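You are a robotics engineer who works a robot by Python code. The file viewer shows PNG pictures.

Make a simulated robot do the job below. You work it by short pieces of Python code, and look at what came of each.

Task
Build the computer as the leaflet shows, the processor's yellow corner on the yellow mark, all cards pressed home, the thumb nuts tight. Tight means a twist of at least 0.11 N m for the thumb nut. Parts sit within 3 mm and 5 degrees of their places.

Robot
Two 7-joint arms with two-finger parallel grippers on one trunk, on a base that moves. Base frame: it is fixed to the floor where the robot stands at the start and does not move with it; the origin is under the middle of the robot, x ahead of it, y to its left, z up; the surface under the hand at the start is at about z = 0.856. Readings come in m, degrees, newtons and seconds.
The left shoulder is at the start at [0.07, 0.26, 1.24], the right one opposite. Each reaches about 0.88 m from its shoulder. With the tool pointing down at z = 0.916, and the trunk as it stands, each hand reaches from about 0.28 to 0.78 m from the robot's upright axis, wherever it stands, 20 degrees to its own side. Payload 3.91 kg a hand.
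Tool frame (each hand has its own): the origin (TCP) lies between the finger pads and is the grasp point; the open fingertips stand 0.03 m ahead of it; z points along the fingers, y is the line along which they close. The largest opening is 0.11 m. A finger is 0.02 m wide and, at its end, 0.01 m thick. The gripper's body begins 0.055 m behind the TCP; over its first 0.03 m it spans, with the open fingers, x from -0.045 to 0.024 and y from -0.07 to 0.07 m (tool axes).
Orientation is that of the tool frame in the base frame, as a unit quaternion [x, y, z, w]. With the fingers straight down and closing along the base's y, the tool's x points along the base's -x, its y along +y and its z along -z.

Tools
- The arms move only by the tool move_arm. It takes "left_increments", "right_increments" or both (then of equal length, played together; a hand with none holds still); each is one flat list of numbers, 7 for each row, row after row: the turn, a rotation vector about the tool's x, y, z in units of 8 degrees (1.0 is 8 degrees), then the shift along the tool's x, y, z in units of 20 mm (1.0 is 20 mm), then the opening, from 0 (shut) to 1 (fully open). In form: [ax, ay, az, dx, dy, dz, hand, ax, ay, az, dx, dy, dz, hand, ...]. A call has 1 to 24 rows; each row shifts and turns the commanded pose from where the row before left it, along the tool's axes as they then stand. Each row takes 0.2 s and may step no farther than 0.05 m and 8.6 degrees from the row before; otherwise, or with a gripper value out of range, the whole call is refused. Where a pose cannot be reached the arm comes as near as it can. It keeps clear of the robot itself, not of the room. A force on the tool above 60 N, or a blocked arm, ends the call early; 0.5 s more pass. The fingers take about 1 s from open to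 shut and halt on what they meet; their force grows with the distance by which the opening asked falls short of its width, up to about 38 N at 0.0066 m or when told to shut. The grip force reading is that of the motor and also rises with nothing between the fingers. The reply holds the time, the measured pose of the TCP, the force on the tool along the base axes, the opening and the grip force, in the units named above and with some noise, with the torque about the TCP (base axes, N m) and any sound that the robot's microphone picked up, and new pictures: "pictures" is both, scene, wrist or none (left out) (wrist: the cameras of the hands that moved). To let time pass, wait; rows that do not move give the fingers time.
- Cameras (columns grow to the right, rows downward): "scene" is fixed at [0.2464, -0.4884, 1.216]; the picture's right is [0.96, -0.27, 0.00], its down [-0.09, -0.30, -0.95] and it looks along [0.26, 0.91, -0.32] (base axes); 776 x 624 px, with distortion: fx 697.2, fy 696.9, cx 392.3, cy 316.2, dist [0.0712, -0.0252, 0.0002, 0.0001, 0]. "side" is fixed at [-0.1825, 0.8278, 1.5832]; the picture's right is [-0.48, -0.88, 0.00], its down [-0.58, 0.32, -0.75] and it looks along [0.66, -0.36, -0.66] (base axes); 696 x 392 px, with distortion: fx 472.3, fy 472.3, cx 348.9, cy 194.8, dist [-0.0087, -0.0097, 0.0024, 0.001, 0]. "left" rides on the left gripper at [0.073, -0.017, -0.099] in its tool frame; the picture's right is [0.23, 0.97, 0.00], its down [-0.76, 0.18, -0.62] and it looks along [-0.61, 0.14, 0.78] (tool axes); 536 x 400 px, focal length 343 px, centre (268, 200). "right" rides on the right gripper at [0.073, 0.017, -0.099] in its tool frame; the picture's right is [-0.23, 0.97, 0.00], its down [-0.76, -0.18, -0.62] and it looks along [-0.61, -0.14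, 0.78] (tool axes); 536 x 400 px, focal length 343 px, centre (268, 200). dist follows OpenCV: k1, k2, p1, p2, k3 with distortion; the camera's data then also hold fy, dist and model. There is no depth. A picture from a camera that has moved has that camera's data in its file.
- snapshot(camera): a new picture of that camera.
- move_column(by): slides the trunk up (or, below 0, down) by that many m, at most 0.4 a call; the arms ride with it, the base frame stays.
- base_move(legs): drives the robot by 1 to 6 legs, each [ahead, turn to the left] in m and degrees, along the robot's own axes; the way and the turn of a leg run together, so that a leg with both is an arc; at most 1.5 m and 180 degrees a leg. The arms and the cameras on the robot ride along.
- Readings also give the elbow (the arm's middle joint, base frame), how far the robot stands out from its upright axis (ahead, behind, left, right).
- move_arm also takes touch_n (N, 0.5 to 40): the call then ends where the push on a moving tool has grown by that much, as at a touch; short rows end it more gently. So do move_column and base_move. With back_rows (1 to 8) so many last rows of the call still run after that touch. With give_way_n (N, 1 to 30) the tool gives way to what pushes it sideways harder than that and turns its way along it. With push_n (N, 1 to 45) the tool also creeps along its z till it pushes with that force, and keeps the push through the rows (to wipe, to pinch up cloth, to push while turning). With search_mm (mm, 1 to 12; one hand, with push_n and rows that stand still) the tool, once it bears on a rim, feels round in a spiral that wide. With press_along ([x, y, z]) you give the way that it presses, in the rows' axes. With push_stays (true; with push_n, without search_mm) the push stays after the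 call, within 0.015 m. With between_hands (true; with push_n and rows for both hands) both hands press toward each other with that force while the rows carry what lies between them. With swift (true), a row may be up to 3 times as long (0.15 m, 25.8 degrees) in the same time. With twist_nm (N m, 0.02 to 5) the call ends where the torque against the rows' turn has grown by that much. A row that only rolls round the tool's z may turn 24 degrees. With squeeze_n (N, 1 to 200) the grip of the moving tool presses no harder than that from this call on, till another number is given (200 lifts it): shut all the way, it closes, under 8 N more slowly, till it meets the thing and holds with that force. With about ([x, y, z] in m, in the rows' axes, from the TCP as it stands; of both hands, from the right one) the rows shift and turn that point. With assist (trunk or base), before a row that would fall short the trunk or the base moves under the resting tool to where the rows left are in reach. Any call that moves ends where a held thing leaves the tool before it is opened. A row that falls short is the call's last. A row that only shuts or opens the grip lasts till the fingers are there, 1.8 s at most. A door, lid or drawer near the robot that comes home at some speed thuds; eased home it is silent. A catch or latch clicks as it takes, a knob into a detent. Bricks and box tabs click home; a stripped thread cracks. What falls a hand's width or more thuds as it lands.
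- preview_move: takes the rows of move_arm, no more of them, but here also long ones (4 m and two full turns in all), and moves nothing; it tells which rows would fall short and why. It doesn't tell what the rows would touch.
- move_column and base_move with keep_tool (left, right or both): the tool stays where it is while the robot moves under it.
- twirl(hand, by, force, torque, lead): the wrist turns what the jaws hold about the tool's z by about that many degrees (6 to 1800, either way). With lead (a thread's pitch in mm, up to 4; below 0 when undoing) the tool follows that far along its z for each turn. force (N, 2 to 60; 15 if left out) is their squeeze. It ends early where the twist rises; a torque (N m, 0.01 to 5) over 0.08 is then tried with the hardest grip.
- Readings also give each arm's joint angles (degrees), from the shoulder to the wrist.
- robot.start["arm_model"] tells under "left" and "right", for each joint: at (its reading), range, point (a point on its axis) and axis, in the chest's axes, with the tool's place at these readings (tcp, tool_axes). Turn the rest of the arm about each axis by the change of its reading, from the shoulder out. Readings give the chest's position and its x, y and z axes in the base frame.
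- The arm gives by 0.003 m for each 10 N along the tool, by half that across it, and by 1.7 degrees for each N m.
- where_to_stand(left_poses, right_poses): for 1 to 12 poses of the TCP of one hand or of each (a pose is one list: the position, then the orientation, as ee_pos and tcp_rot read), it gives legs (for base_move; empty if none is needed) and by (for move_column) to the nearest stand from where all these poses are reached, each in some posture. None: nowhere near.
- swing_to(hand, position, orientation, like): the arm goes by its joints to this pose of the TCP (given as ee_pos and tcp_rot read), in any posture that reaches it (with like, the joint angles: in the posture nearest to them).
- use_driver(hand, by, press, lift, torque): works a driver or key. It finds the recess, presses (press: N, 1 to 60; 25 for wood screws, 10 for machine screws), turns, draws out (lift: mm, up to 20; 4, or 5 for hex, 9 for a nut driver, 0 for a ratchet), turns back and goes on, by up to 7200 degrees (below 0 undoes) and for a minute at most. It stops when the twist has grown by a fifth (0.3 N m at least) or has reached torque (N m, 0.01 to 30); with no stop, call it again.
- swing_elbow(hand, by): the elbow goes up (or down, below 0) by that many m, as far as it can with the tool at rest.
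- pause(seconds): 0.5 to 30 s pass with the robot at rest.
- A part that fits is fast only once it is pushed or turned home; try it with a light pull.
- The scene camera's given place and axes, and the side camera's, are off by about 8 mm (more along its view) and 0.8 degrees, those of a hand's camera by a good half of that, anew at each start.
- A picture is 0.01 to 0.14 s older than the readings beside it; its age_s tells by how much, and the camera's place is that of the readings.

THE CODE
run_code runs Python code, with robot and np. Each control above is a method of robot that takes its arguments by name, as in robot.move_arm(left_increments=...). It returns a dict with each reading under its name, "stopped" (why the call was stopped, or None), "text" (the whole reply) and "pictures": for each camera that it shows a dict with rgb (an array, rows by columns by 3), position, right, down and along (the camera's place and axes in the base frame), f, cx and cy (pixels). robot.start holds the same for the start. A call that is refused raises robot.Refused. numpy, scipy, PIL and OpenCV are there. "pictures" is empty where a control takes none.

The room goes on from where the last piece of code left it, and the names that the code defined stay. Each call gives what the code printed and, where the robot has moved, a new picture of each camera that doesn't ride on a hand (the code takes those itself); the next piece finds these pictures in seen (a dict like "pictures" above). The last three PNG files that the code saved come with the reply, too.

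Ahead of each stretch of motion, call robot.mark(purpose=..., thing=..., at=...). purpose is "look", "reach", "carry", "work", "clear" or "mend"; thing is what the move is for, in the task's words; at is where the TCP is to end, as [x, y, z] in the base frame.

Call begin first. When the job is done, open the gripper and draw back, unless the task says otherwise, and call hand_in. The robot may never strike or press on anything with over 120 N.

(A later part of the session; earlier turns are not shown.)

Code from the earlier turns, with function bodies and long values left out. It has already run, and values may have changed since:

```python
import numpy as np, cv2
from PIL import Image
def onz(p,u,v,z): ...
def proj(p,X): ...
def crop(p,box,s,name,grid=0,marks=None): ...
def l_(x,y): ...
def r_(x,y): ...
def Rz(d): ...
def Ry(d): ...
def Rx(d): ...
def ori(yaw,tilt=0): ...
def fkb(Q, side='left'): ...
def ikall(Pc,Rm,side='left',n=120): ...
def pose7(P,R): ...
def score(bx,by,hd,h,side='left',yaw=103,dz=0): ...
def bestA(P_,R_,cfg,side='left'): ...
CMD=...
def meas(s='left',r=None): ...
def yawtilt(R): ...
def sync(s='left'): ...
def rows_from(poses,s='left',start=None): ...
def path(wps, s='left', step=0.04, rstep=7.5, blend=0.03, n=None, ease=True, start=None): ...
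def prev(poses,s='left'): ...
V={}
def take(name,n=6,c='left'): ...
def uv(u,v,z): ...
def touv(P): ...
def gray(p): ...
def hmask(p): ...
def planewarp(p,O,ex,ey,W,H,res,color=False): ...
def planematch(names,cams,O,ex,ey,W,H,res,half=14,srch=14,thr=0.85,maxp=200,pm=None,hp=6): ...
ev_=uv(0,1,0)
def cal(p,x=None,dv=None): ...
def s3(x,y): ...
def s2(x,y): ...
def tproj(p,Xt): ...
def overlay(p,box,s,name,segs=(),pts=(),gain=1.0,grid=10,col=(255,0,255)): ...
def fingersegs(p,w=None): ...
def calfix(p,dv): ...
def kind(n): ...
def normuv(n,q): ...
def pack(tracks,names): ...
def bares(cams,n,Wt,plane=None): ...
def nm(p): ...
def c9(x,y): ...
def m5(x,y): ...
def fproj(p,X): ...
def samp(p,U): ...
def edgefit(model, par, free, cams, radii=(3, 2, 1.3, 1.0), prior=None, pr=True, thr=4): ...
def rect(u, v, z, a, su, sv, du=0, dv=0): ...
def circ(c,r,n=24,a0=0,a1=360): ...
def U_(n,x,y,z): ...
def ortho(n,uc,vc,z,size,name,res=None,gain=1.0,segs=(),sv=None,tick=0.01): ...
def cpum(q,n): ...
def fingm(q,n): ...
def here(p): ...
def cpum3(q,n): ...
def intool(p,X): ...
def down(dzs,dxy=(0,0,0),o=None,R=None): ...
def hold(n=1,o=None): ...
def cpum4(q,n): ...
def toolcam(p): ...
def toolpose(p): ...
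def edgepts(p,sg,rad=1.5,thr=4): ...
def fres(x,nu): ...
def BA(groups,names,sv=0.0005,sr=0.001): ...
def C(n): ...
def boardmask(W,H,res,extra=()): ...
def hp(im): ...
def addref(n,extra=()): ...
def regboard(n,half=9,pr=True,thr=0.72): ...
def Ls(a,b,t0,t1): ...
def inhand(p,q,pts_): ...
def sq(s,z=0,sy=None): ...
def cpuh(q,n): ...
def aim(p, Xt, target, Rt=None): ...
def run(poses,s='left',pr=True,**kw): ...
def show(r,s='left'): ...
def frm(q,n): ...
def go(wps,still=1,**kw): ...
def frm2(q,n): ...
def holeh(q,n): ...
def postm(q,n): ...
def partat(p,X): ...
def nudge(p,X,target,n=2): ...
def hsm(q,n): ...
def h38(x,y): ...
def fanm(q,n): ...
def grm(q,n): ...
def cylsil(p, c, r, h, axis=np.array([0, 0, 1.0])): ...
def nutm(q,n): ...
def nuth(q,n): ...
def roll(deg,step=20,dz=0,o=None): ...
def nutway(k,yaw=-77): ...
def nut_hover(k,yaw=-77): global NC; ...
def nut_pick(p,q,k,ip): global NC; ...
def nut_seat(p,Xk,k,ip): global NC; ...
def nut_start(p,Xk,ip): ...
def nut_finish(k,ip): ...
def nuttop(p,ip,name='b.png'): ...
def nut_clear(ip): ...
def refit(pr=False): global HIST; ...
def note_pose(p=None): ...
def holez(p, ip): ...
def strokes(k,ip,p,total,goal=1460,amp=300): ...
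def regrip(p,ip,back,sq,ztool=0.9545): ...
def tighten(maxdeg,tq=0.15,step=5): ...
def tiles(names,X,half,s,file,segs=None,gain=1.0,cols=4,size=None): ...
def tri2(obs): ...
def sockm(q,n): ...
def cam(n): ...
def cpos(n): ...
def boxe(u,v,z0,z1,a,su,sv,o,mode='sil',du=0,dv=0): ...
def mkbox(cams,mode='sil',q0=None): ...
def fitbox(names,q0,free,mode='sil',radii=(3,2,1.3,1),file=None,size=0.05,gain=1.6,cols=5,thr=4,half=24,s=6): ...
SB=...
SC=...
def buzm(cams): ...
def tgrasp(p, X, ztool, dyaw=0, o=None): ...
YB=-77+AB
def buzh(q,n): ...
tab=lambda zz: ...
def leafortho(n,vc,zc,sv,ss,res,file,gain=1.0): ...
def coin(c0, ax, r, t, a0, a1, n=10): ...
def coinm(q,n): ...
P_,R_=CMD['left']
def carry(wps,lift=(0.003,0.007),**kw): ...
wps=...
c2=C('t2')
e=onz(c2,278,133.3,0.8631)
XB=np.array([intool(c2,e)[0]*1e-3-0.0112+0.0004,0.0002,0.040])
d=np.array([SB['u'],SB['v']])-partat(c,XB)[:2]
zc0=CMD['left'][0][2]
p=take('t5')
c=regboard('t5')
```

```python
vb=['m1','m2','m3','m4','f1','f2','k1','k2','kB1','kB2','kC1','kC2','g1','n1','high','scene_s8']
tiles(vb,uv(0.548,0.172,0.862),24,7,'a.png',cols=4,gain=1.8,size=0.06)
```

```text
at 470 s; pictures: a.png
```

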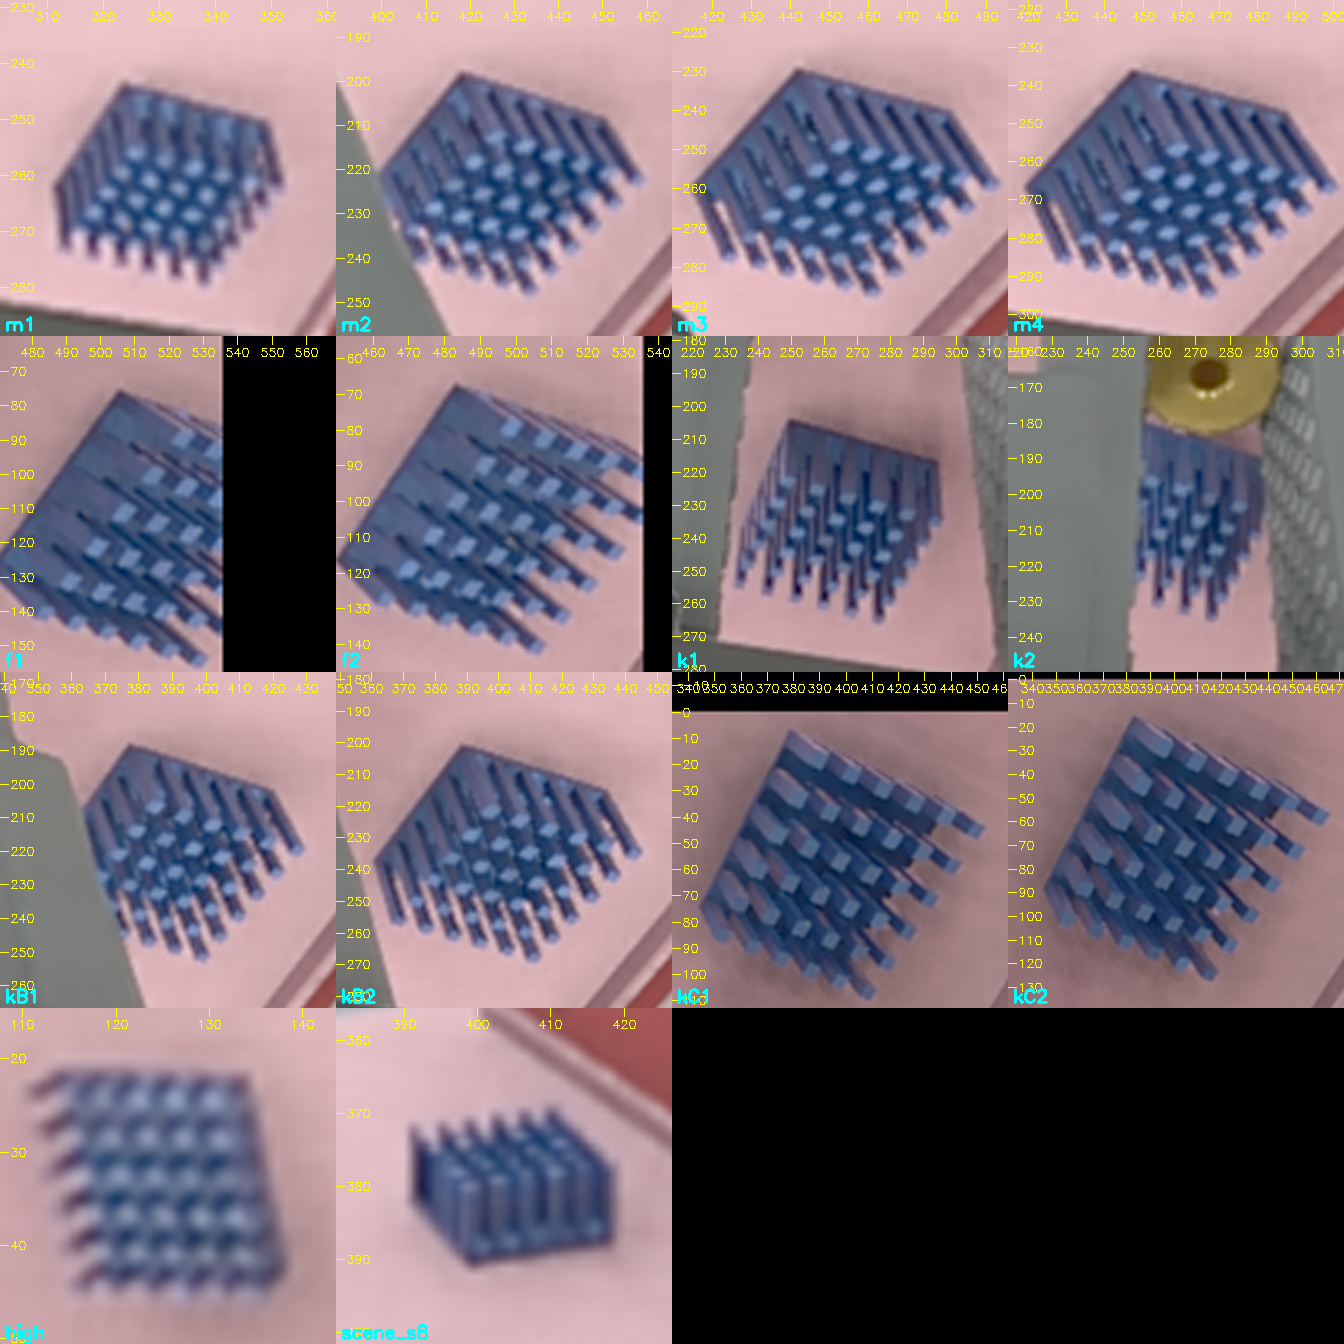

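```python
def leafpt(v,z): return uv(0.636+0.587*(z-0.856),v,z)
def bestleaf(v,z,k=6):
    out=[]
    for n in V:
        if kind(n): continue
        try: p=C(n)
        except Exception: continue
        X=leafpt(v,z); 
        if (X-np.array(p['position']))@np.array(p['along'])<0.02: continue
        u=proj(p,X)[0]
        if not(5<u[0]<531 and 5<u[1]<235+u[0]*0.15): continue
        a=proj(p,leafpt(v+0.001,z))[0]-u; b=proj(p,leafpt(v,z+0.001/1.16))[0]-u
        out.append((abs(a[0]*b[1]-a[1]*b[0])**.5,n,u.round()))
    out.sort(key=lambda t:-t[0]); return out[:k]
sl=np.array(uv(0.587,0,1)); sl/=np.linalg.norm(sl)
def from_c(px,py): # pixel of the earlier leaflet view -> (v,z)
    return 0.50+0.18-px*0.00025, 0.95+(0.12-py*0.00025)*sl[2]
for px,py in [(1167,715),(695,715),(725,222),(578,385)]:
    v_,z_=from_c(px,py); print(round(v_,3),round(z_,3),bestleaf(v_,z_))
```

```text
0.388 0.899 [(np.float64(1.149362984191501), 'leaf0', array([144.,  41.])), (np.float64(0.7476152885262047), 'L0', array([236., 203.])), (np.float64(0.63026051590597), 'high', array([290., 107.]))]
0.506 0.899 [(np.float64(2.3759468143544966), 'z4', array([463., 218.])), (np.float64(2.2357843572534466), 'z3', array([453., 204.])), (np.float64(1.2966846885022525), 'f4', array([448., 299.])), (np.float64(1.291654186021211), 'h4', array([448., 295.])), (np.float64(1.281572187142168), 'kD8', array([491., 308.])), (np.float64(1.2569104604553145), 'f3', array([442., 292.]))]
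0.499 1.006 [(np.float64(1.0865282295423366), 'leaf0', array([257., 192.])), (np.float64(0.7444129871540417), 'high', array([381., 178.]))]
0.535 0.97 [(np.float64(1.4851701915353508), 'b1', array([525., 293.])), (np.float64(1.1361931610337364), 'leaf0', array([302., 150.])), (np.float64(0.831751407396372), 'L0', array([356., 267.])), (np.float64(0.7150052963947422), 'high', array([404., 148.]))]
at 470 s; pictures: none, as the robot has not moved
```

```python
def st(im):
    im=im.astype(float); lo,hi=np.percentile(im,1),np.percentile(im,70); return np.clip((im-lo)/(hi-lo),0,1)**0.7*255
a=leafortho('leaf0',0.388,0.899,0.024,0.024,0.00004,None)
b=(leafortho('z4',0.506,0.899,0.024,0.024,0.00004,None).astype(float))
b2=(leafortho('z3',0.506,0.899,0.024,0.024,0.00004,None).astype(float))
c_=leafortho('leaf0',0.499,1.006,0.024,0.024,0.00004,None)
d_=leafortho('b1',0.535,0.97,0.024,0.024,0.00004,None)
e_=leafortho('leaf0',0.535,0.97,0.024,0.024,0.00004,None)
Image.fromarray(np.vstack([np.hstack([st(a),st(b),st(b2)]),np.hstack([c_,d_,e_])]).astype(np.uint8)).resize((1500,1000)).save('a.png')
```

```text
at 470 s; pictures: a.png
```

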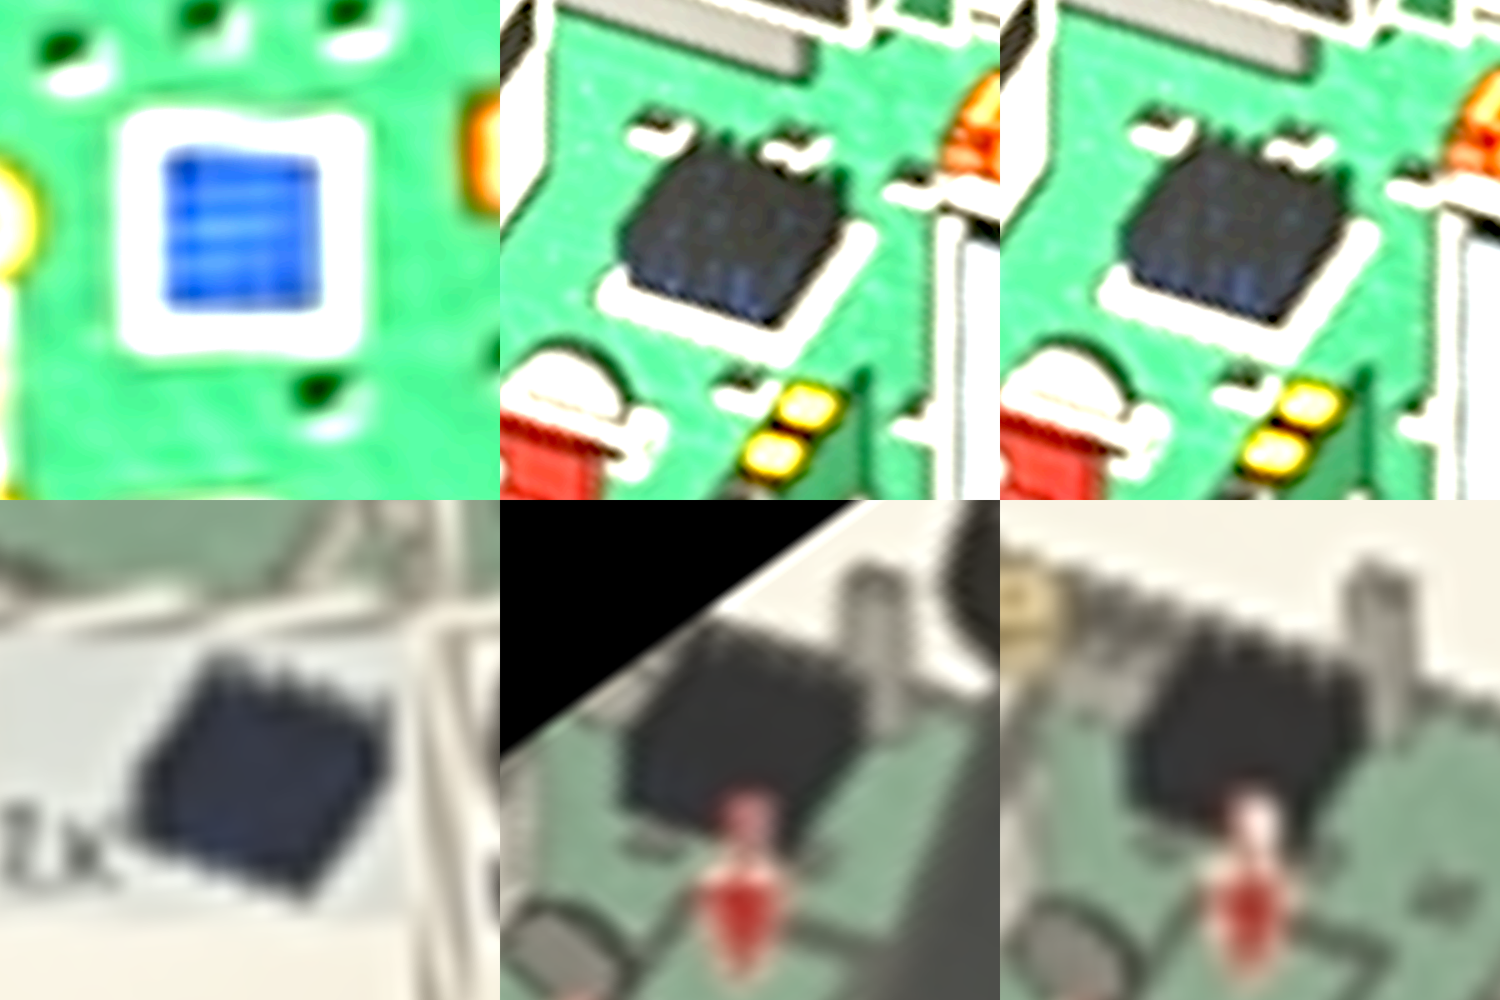

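```python
def leafs(n,vc,zc,sv,ss,res):
    p=C(n); W=int(sv/res);H=int(ss/res); c0=leafpt(vc,zc)
    xs,ys=np.meshgrid(np.arange(W),np.arange(H))
    X=c0+ev_*(sv/2-xs.reshape(-1,1)*res)+sl*(ss/2-ys.reshape(-1,1)*res)
    u=fproj(p,X).reshape(H,W,2).astype(np.float32)
    return cv2.remap(p['rgb'].astype(np.float32),u[...,0],u[...,1],cv2.INTER_LANCZOS4)
A=leafs('z3',0.506,0.8995,0.018,0.016,0.000025); B=leafs('z4',0.506,0.8995,0.018,0.016,0.000025)
def st2(im,lo,hi): return np.clip((im-lo)/(hi-lo),0,1)*255
g=lambda im:np.repeat(im[...,1:2],3,2)
bl=lambda im:np.repeat((im[...,2:3]-im[...,0:1]),3,2)
Image.fromarray(np.vstack([np.hstack([st2(A,20,130),st2(B,20,130)]),np.hstack([st2(bl(A),-6,16),st2(bl(B),-6,16)])]).astype(np.uint8)).save('a.png')
```

```text
at 470 s; pictures: a.png
```

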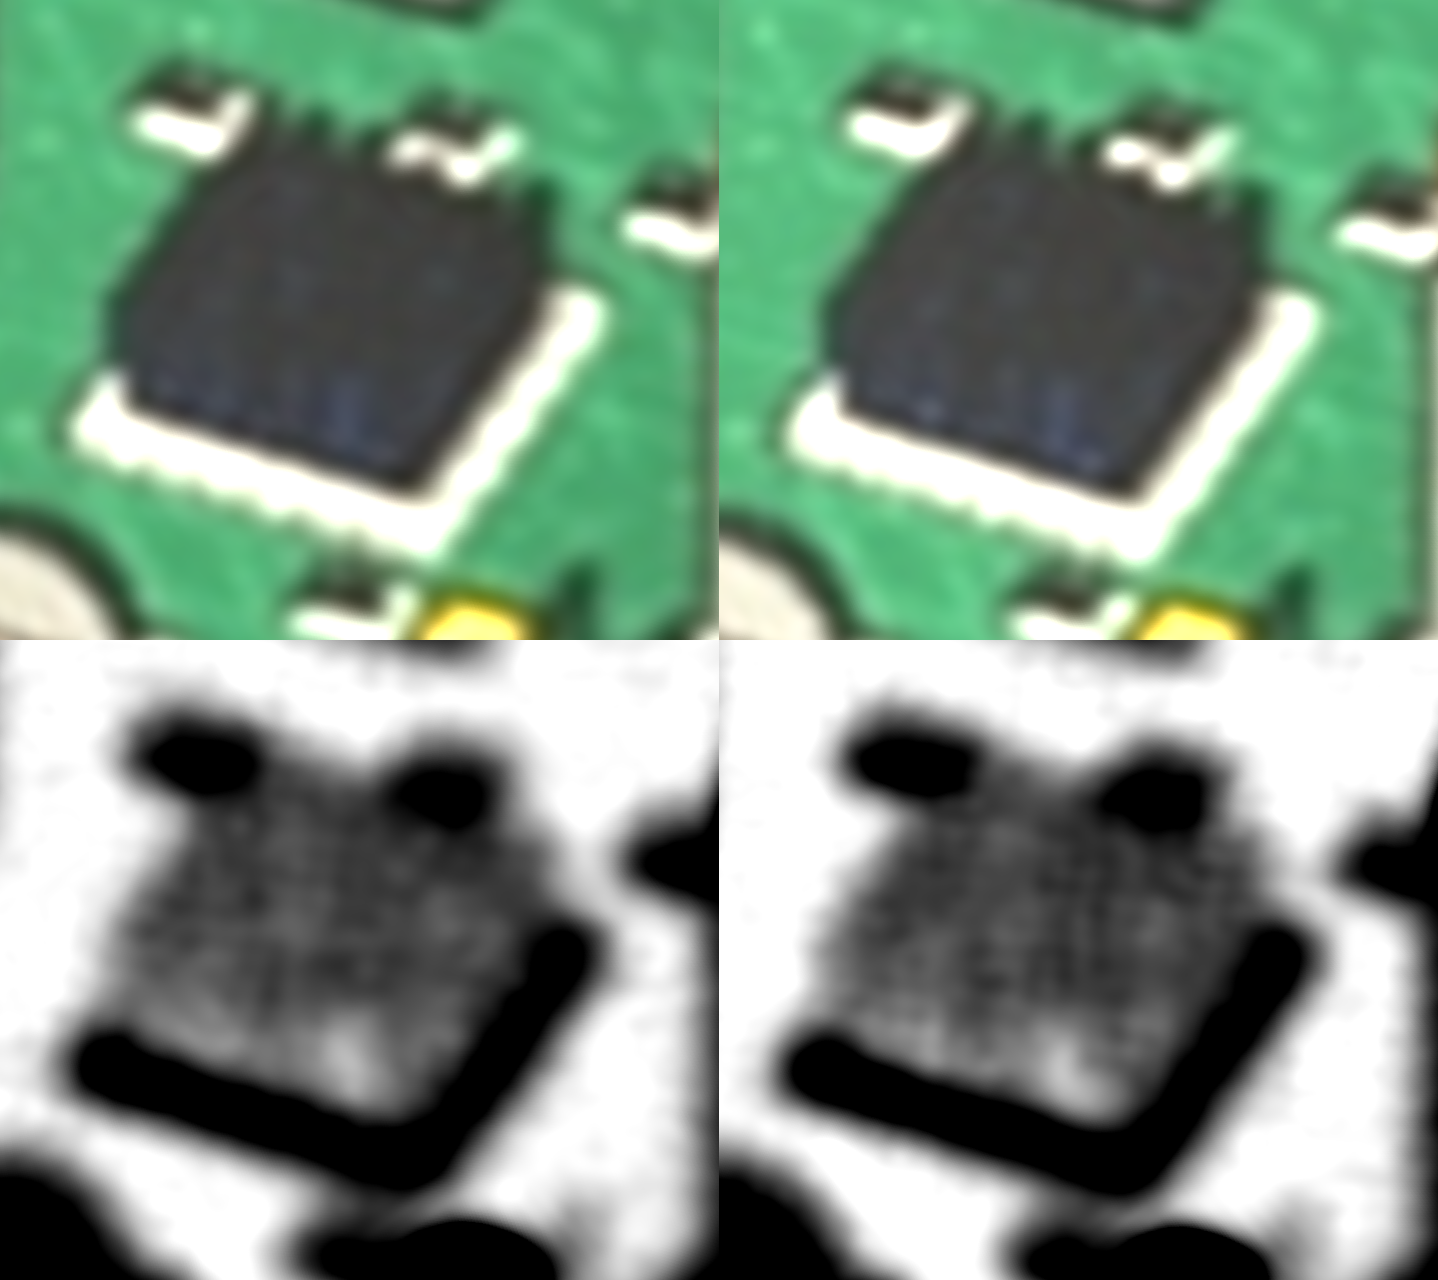

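```python
pa=[tri2([('k1',247.5,222),('kC1',389.5,18),('m3',452.5,249.3)]),tri2([('k1',294.5,235),('kC1',450,45),('m3',491,258.7)]),tri2([('k1',276,264.5),('kC1',409,107),('m3',461,286)]),tri2([('k1',234,254),('kC1',352,84),('m3',424.5,277)])]
pa=np.array(pa); print(pa.mean(0),np.linalg.norm(pa-np.roll(pa,-1,0),axis=1), np.degrees(np.arctan2(*(pa[1]-pa[0]+pa[2]-pa[3])[[1,0]])))
def pinsm(q,n,nu=6,nv=5):
    out=[]
    for i in range(nu):
        for j in range(nv):
            out.append(rect(q['u'],q['v'],q['z'],q['a'],q['s'],q['s'],(i/(nu-1)-.5)*q['Lu'],(j/(nv-1)-.5)*q['Lv']))
    return out
a0=np.degrees(np.arctan2(*(pa[1]-pa[0]+pa[2]-pa[3])[[1,0]]))
HS={}
for n in ['k1','kC1','kC2','kB2']:
    HS[n]=edgefit(pinsm,dict(u=pa[:,0].mean(),v=pa[:,1].mean(),z=pa[:,2].mean(),a=a0,s=0.002,Lu=0.026,Lv=0.026),['u','v','a','Lu','Lv'],{n:C(n)},radii=(2,1.3,1))
tiles(list(HS),uv(0.548,0.172,0.862),24,12,'a.png',cols=2,gain=1.8,size=0.06,segs=lambda n:pinsm(HS[n],n)+[rect(HS[n]['u'],HS[n]['v'],0.856,HS[n]['a'],0.028,0.028)])
```

```text
[0.5363 0.1833 0.8705] [('k1', [1.4, 0.3]), ('kC1', [-0.0, -2.2]), ('m3', [-1.4, 0.8])]
[0.5631 0.1795 0.8696] [('k1', [0.8, -0.6]), ('kC1', [0.2, -1.0]), ('m3', [-0.9, 1.1])]
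[0.5591 0.1539 0.8701] [('k1', [1.2, -0.3]), ('kC1', [-0.3, -1.5]), ('m3', [-0.9, 1.3])]
[0.5328 0.1576 0.8703] [('k1', [0.5, -0.7]), ('kC1', [1.1, -1.0]), ('m3', [-1.2, 1.2])]
[0.54782486 0.16856943 0.87012636] [0.02700707 0.02595134 0.02654747 0.02590598] -8.011362365098936
{'u': 0.5473, 'v': 0.168, 'a': -8.24, 'Lu': 0.026, 'Lv': 0.026} n 101 med 0.26
{'u': 0.548, 'v': 0.1685, 'a': -7.78, 'Lu': 0.0262, 'Lv': 0.0255} n 165 med 0.22
{'u': 0.5476, 'v': 0.1685, 'a': -7.5, 'Lu': 0.0262, 'Lv': 0.0261} n 170 med 0.17
{'u': 0.5477, 'v': 0.1692, 'a': -7.59, 'Lu': 0.0259, 'Lv': 0.026} n 100 med 0.24
at 470 s; pictures: a.png
```

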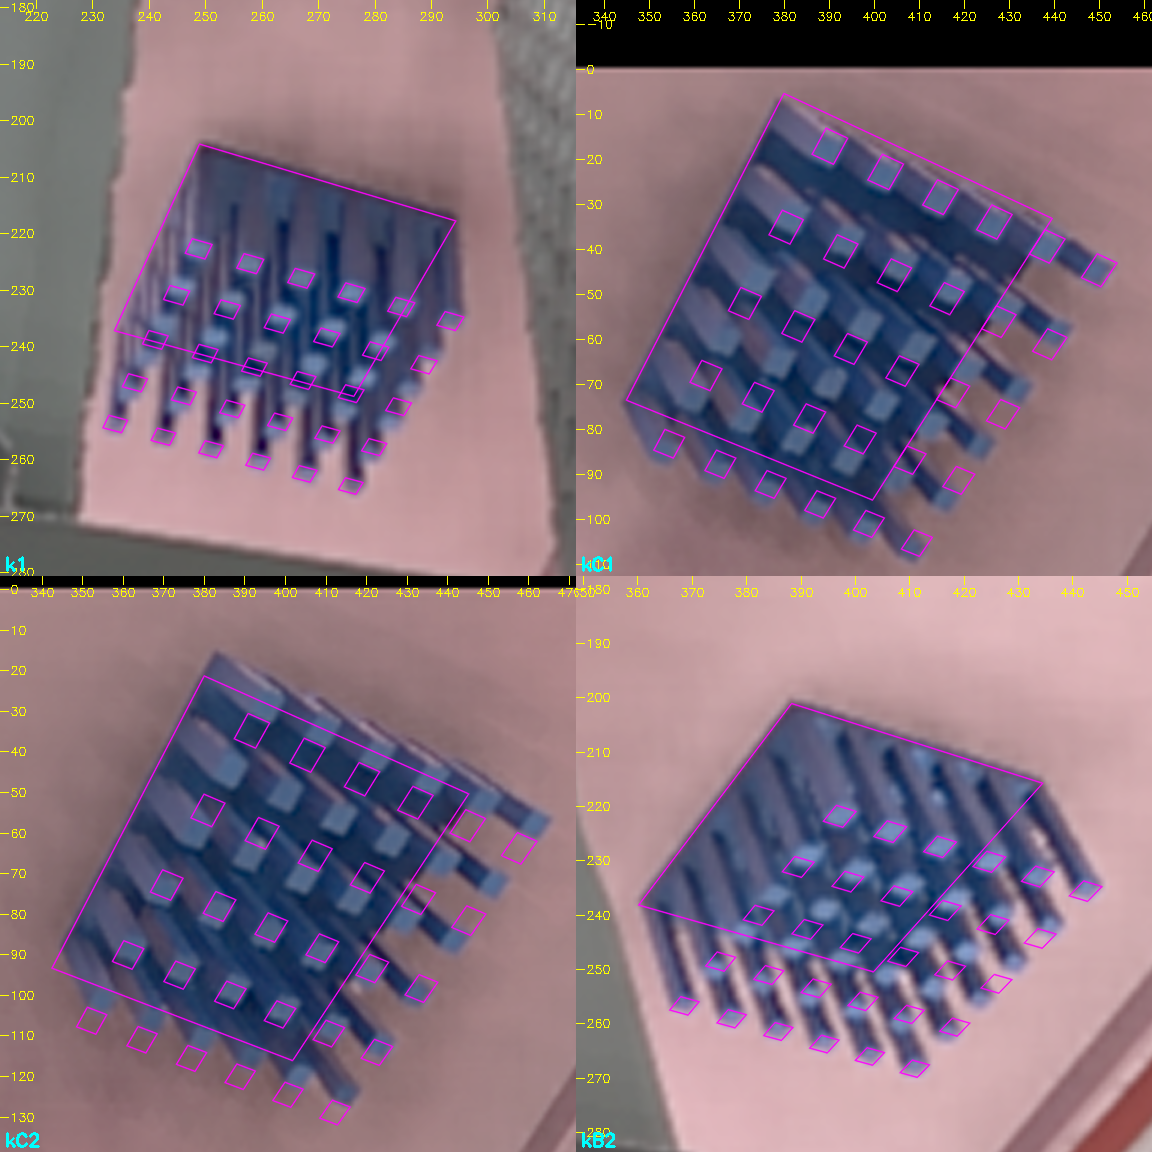

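```python
pins6=lambda q,n:pinsm(dict(q,Lv=q['Lu']),n,6,6)
for n in ['k1','kC1','kC2','kB2']:
    HS[n]=edgefit(pins6,dict(u=0.5477,v=0.1685,z=0.870,a=-7.8,s=0.002,Lu=0.026),['u','v','a','Lu'],{n:C(n)},radii=(3,2,1.3,1))
CH=dict(u=0.5477,v=0.1686,z=0.870,a=float(np.median([HS[n]['a'] for n in HS])),s=0.002,Lu=0.026)
robot.mark(purpose="clear",thing="battery",at=uv(SB['u'],SB['v'],0.96).tolist())
run(hold(1,0.12))
HIST=[]; note_pose()
P_,R_=CMD['left']; Yh=-77+CH['a']
robot.mark(purpose="reach",thing="blue chipset heat sink",at=uv(CH['u'],CH['v'],0.891).tolist())
wps=[(P_+[0,0,0.05],None,0.12),(uv(0.51,0.36,0.965),ori(Yh),0.3),(uv(CH['u'],CH['v'],0.955),ori(Yh),0.38),(uv(CH['u'],CH['v'],0.912),ori(Yh),0.38)]
prev(path(wps,step=0.045,blend=0.06))
go(wps)
p=take('c1'); here(p); note_pose(p)
c=C('c1')
q=edgefit(pins6,CH,['u','v','a','Lu'],{'c1':c},radii=(4,3,2,1.3,1))
overlay(c,[0,0,536,400],2.4,'a.png',grid=50)
overlay(c,[220,80,330,190],9,'b.png',pins6(q,0),gain=1.6)
```

```text
{'u': 0.5473, 'v': 0.1679, 'a': -7.86, 'Lu': 0.0262} n 145 med 0.22
{'u': 0.548, 'v': 0.1679, 'a': -7.57, 'Lu': 0.0261} n 308 med 0.22
{'u': 0.5477, 'v': 0.1684, 'a': -7.34, 'Lu': 0.0262} n 188 med 0.22
{'u': 0.5478, 'v': 0.1692, 'a': -7.72, 'Lu': 0.026} n 148 med 0.23
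t=470.3 uv=[0.4763 0.5431 0.9081] ypr=[-75.3, 0.16, 0.02] dP=[-0.3 -0.5 -0.6] F=[-0.6, 0.5, -0.7] T=[0.04, -0.01, -0.01] w=0.013 g=0.1 q=[71.0, 91.1, -117.8, 91.5, -43.1, -0.9, 20.7]
refit [-0.3 -0.5 -0.6] [0.12 0.02 0.02]
every row is in reach
t=473.1 uv=[0.5492 0.1689 0.9121] ypr=[-84.57, 0.0, 0.0] dP=[1.5 0.3 0.1] F=[-0.6, 0.8, 0.1] T=[0.0, 0.0, 0.01] w=0.042 g=0.1 q=[73.5, 47.7, -106.4, 104.7, -64.8, -17.8, 66.1]
tool uv [0.5488 0.1691 0.9122] [-8.453e+01  5.000e-02 -0.000e+00] err vs cmd (uv mm) [1.1 0.5 0.2]
refit [0.9 0.3 0.1] [ 0.01 -0.    0.1 ]
{'u': 0.5468, 'v': 0.1681, 'a': -5.52, 'Lu': 0.0256} n 148 med 0.39
at 473 s; pictures: scene, side, a.png, b.png
```

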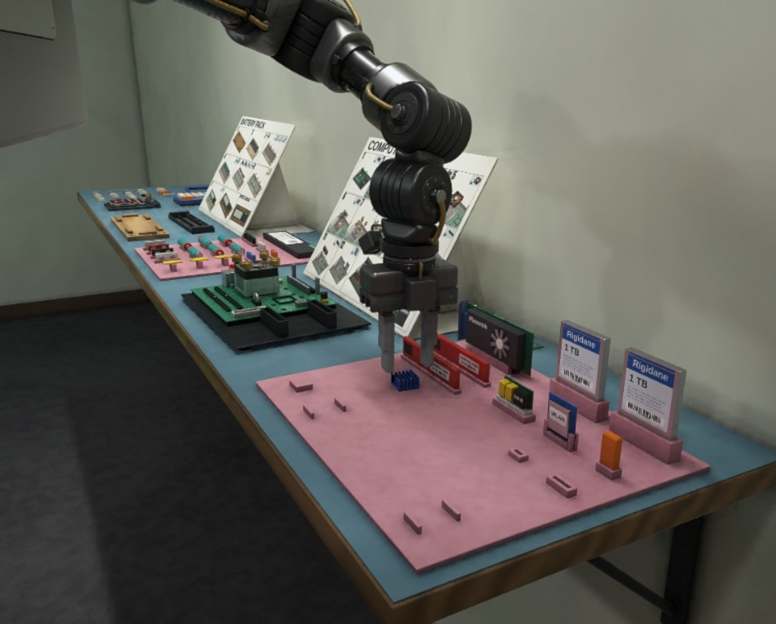

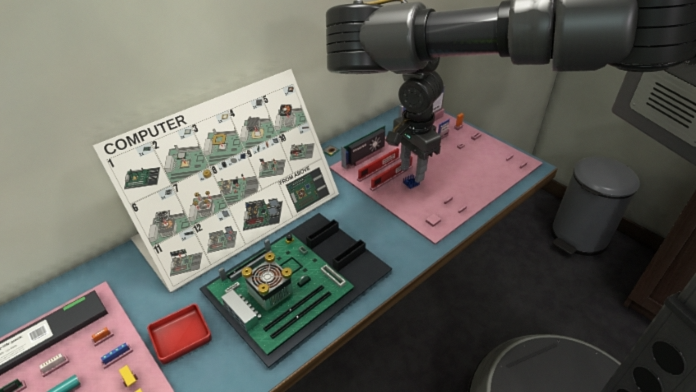

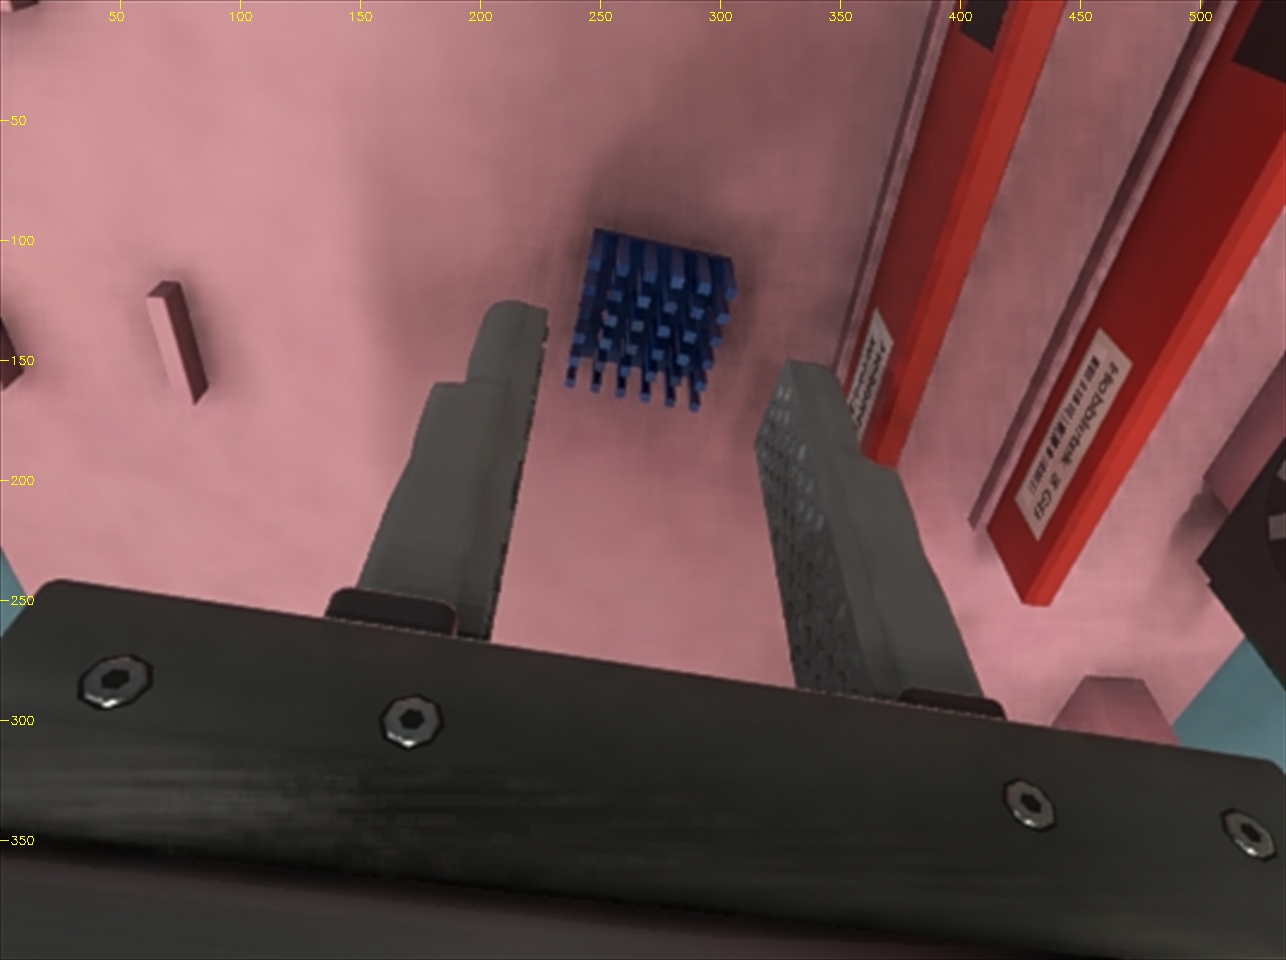

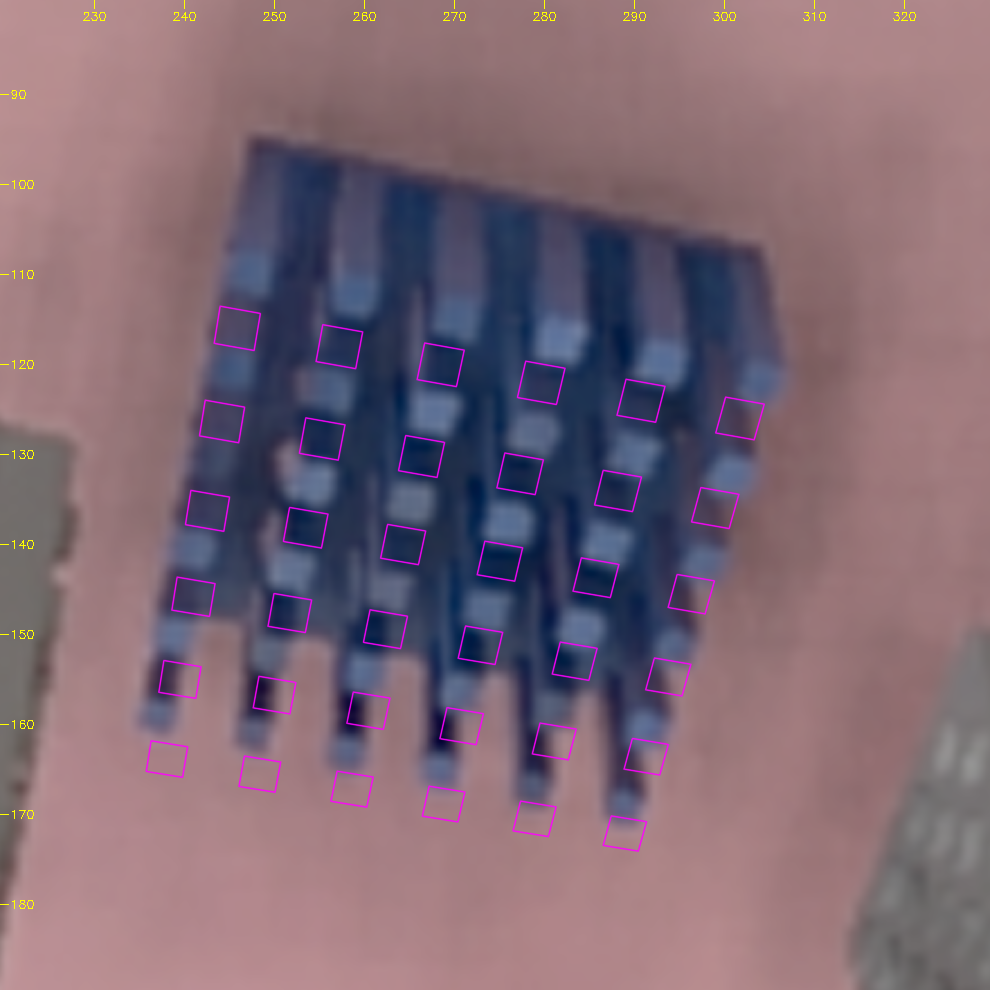

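```python
cs=np.array([U_('c1',x,y,0.870) for x,y in [(247.3,109.8),(304,121.7),(288.5,169),(237,159)]]); print(cs,cs.mean(0))
print(U_('c1',247.3,94.8,0.856),U_('c1',304.2,107,0.856))
q=edgefit(pins6,dict(CH,u=cs[:,0].mean(),v=cs[:,1].mean()),['u','v','a','z'],{'c1':c},radii=(1.3,1))
q=edgefit(pins6,dict(CH,u=cs[:,0].mean(),v=cs[:,1].mean()),['u','v','a'],{'c1':c},radii=(1.3,1))
overlay(c,[220,80,330,190],9,'b.png',pins6(q,0)+[rect(q['u'],q['v'],0.856,q['a'],0.028,0.028)],gain=1.6)
```

```text
[[0.5358 0.1851 0.87  ]
 [0.5614 0.1818 0.87  ]
 [0.5578 0.156  0.87  ]
 [0.5322 0.1594 0.87  ]] [0.5468   0.170575 0.87    ]
[0.535  0.1862 0.856 ] [0.5625 0.1828 0.856 ]
{'u': 0.5469, 'v': 0.1705, 'a': -7.77, 'z': 0.8702} n 238 med 0.23
{'u': 0.5469, 'v': 0.1704, 'a': -7.77} n 237 med 0.23
at 473 s; pictures: b.png
```

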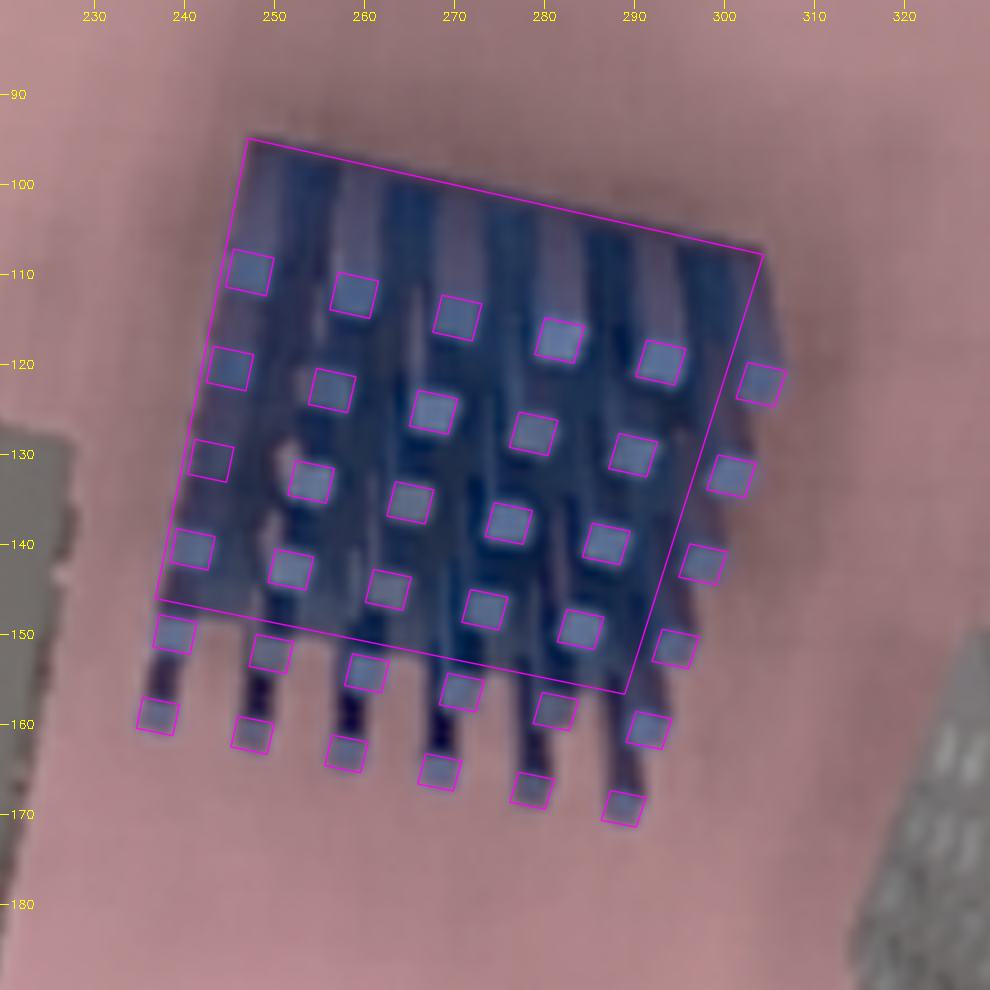

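```python
run(tgrasp(c,uv(q['u'],q['v'],0.870),0.021))
r=run(hold(1,0.0),squeeze_n=30)
p=take('c2'); here(p); note_pose(p)
robot.mark(purpose="carry",thing="blue chipset heat sink",at=uv(SC['u'],SC['v'],0.9035).tolist())
P_,R_=CMD['left']
wps=[(P_+[0,0,0.06],None,None),(uv(0.525,0.36,0.965),ori(YB),None),(uv(SC['u']-0.001,SC['v']-0.001,0.962),ori(YB),None),(uv(SC['u']-0.001,SC['v']-0.001,0.912),ori(YB),None)]
carry(wps)
p=take('c3'); here(p); c=regboard('c3')
overlay(c,[0,0,536,400],2.4,'a.png',sockm(SC,0),grid=50)
overlay(c,[220,100,330,210],9,'b.png',sockm(SC,0),gain=1.8)
overlay(C('c2'),[220,100,330,210],9,'c.png',pins6(q,0),gain=1.8)
```

```text
move uv mm [ -1.9   1.3 -21.2]
t=474.0 uv=[0.5474 0.1689 0.8913] ypr=[-84.57, 0.0, 0.0] dP=[ 0.8 -1.3  0.4] F=[0.6, 0.1, -0.3] T=[0.02, -0.02, -0.02] w=0.042 g=0.0 q=[71.0, 47.2, -106.7, 102.5, -62.2, -19.0, 63.9]
t=475.1 uv=[0.5457 0.1704 0.8916] ypr=[-84.57, 0.0, 0.0] dP=[-0.9  0.2  0.7] F=[-0.5, 0.2, 0.9] T=[-0.04, 0.03, -0.02] w=0.0271 g=28.1 q=[70.9, 47.3, -106.7, 102.5, -62.1, -19.1, 63.9]
tool uv [0.5457 0.1708 0.892 ] [-84.53   0.09  -0.  ] err vs cmd (uv mm) [-1.   0.6  1.1]
refit [-0.4  0.2  0.4] [-0.01 -0.   -0.02]
t=478.6 uv=[0.5249 0.538  0.9114] ypr=[-75.37, -0.07, -0.09] dP=[ 1.1 -0.6 -0.6] F=[0.1, 0.2, 0.2] T=[-0.02, -0.01, 0.0] w=0.0271 g=27.7 q=[65.5, 85.8, -107.6, 84.0, -48.0, 2.3, 20.1]
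tool uv [0.5245 0.5389 0.9118] [-7.527e+01  0.000e+00 -1.000e-02] err vs cmd (uv mm) [ 0.7  0.2 -0.2]
reg c3 n 46 inl 31 med 0.38 shift uv mm [-0.83 -0.1  -0.84] rot [ 0.01  0.   -0.06] tool [0.5237 0.5388 0.9109] [-7.533e+01  1.000e-02 -1.000e-02]
at 479 s; pictures: scene, side, a.png, b.png, c.png
```

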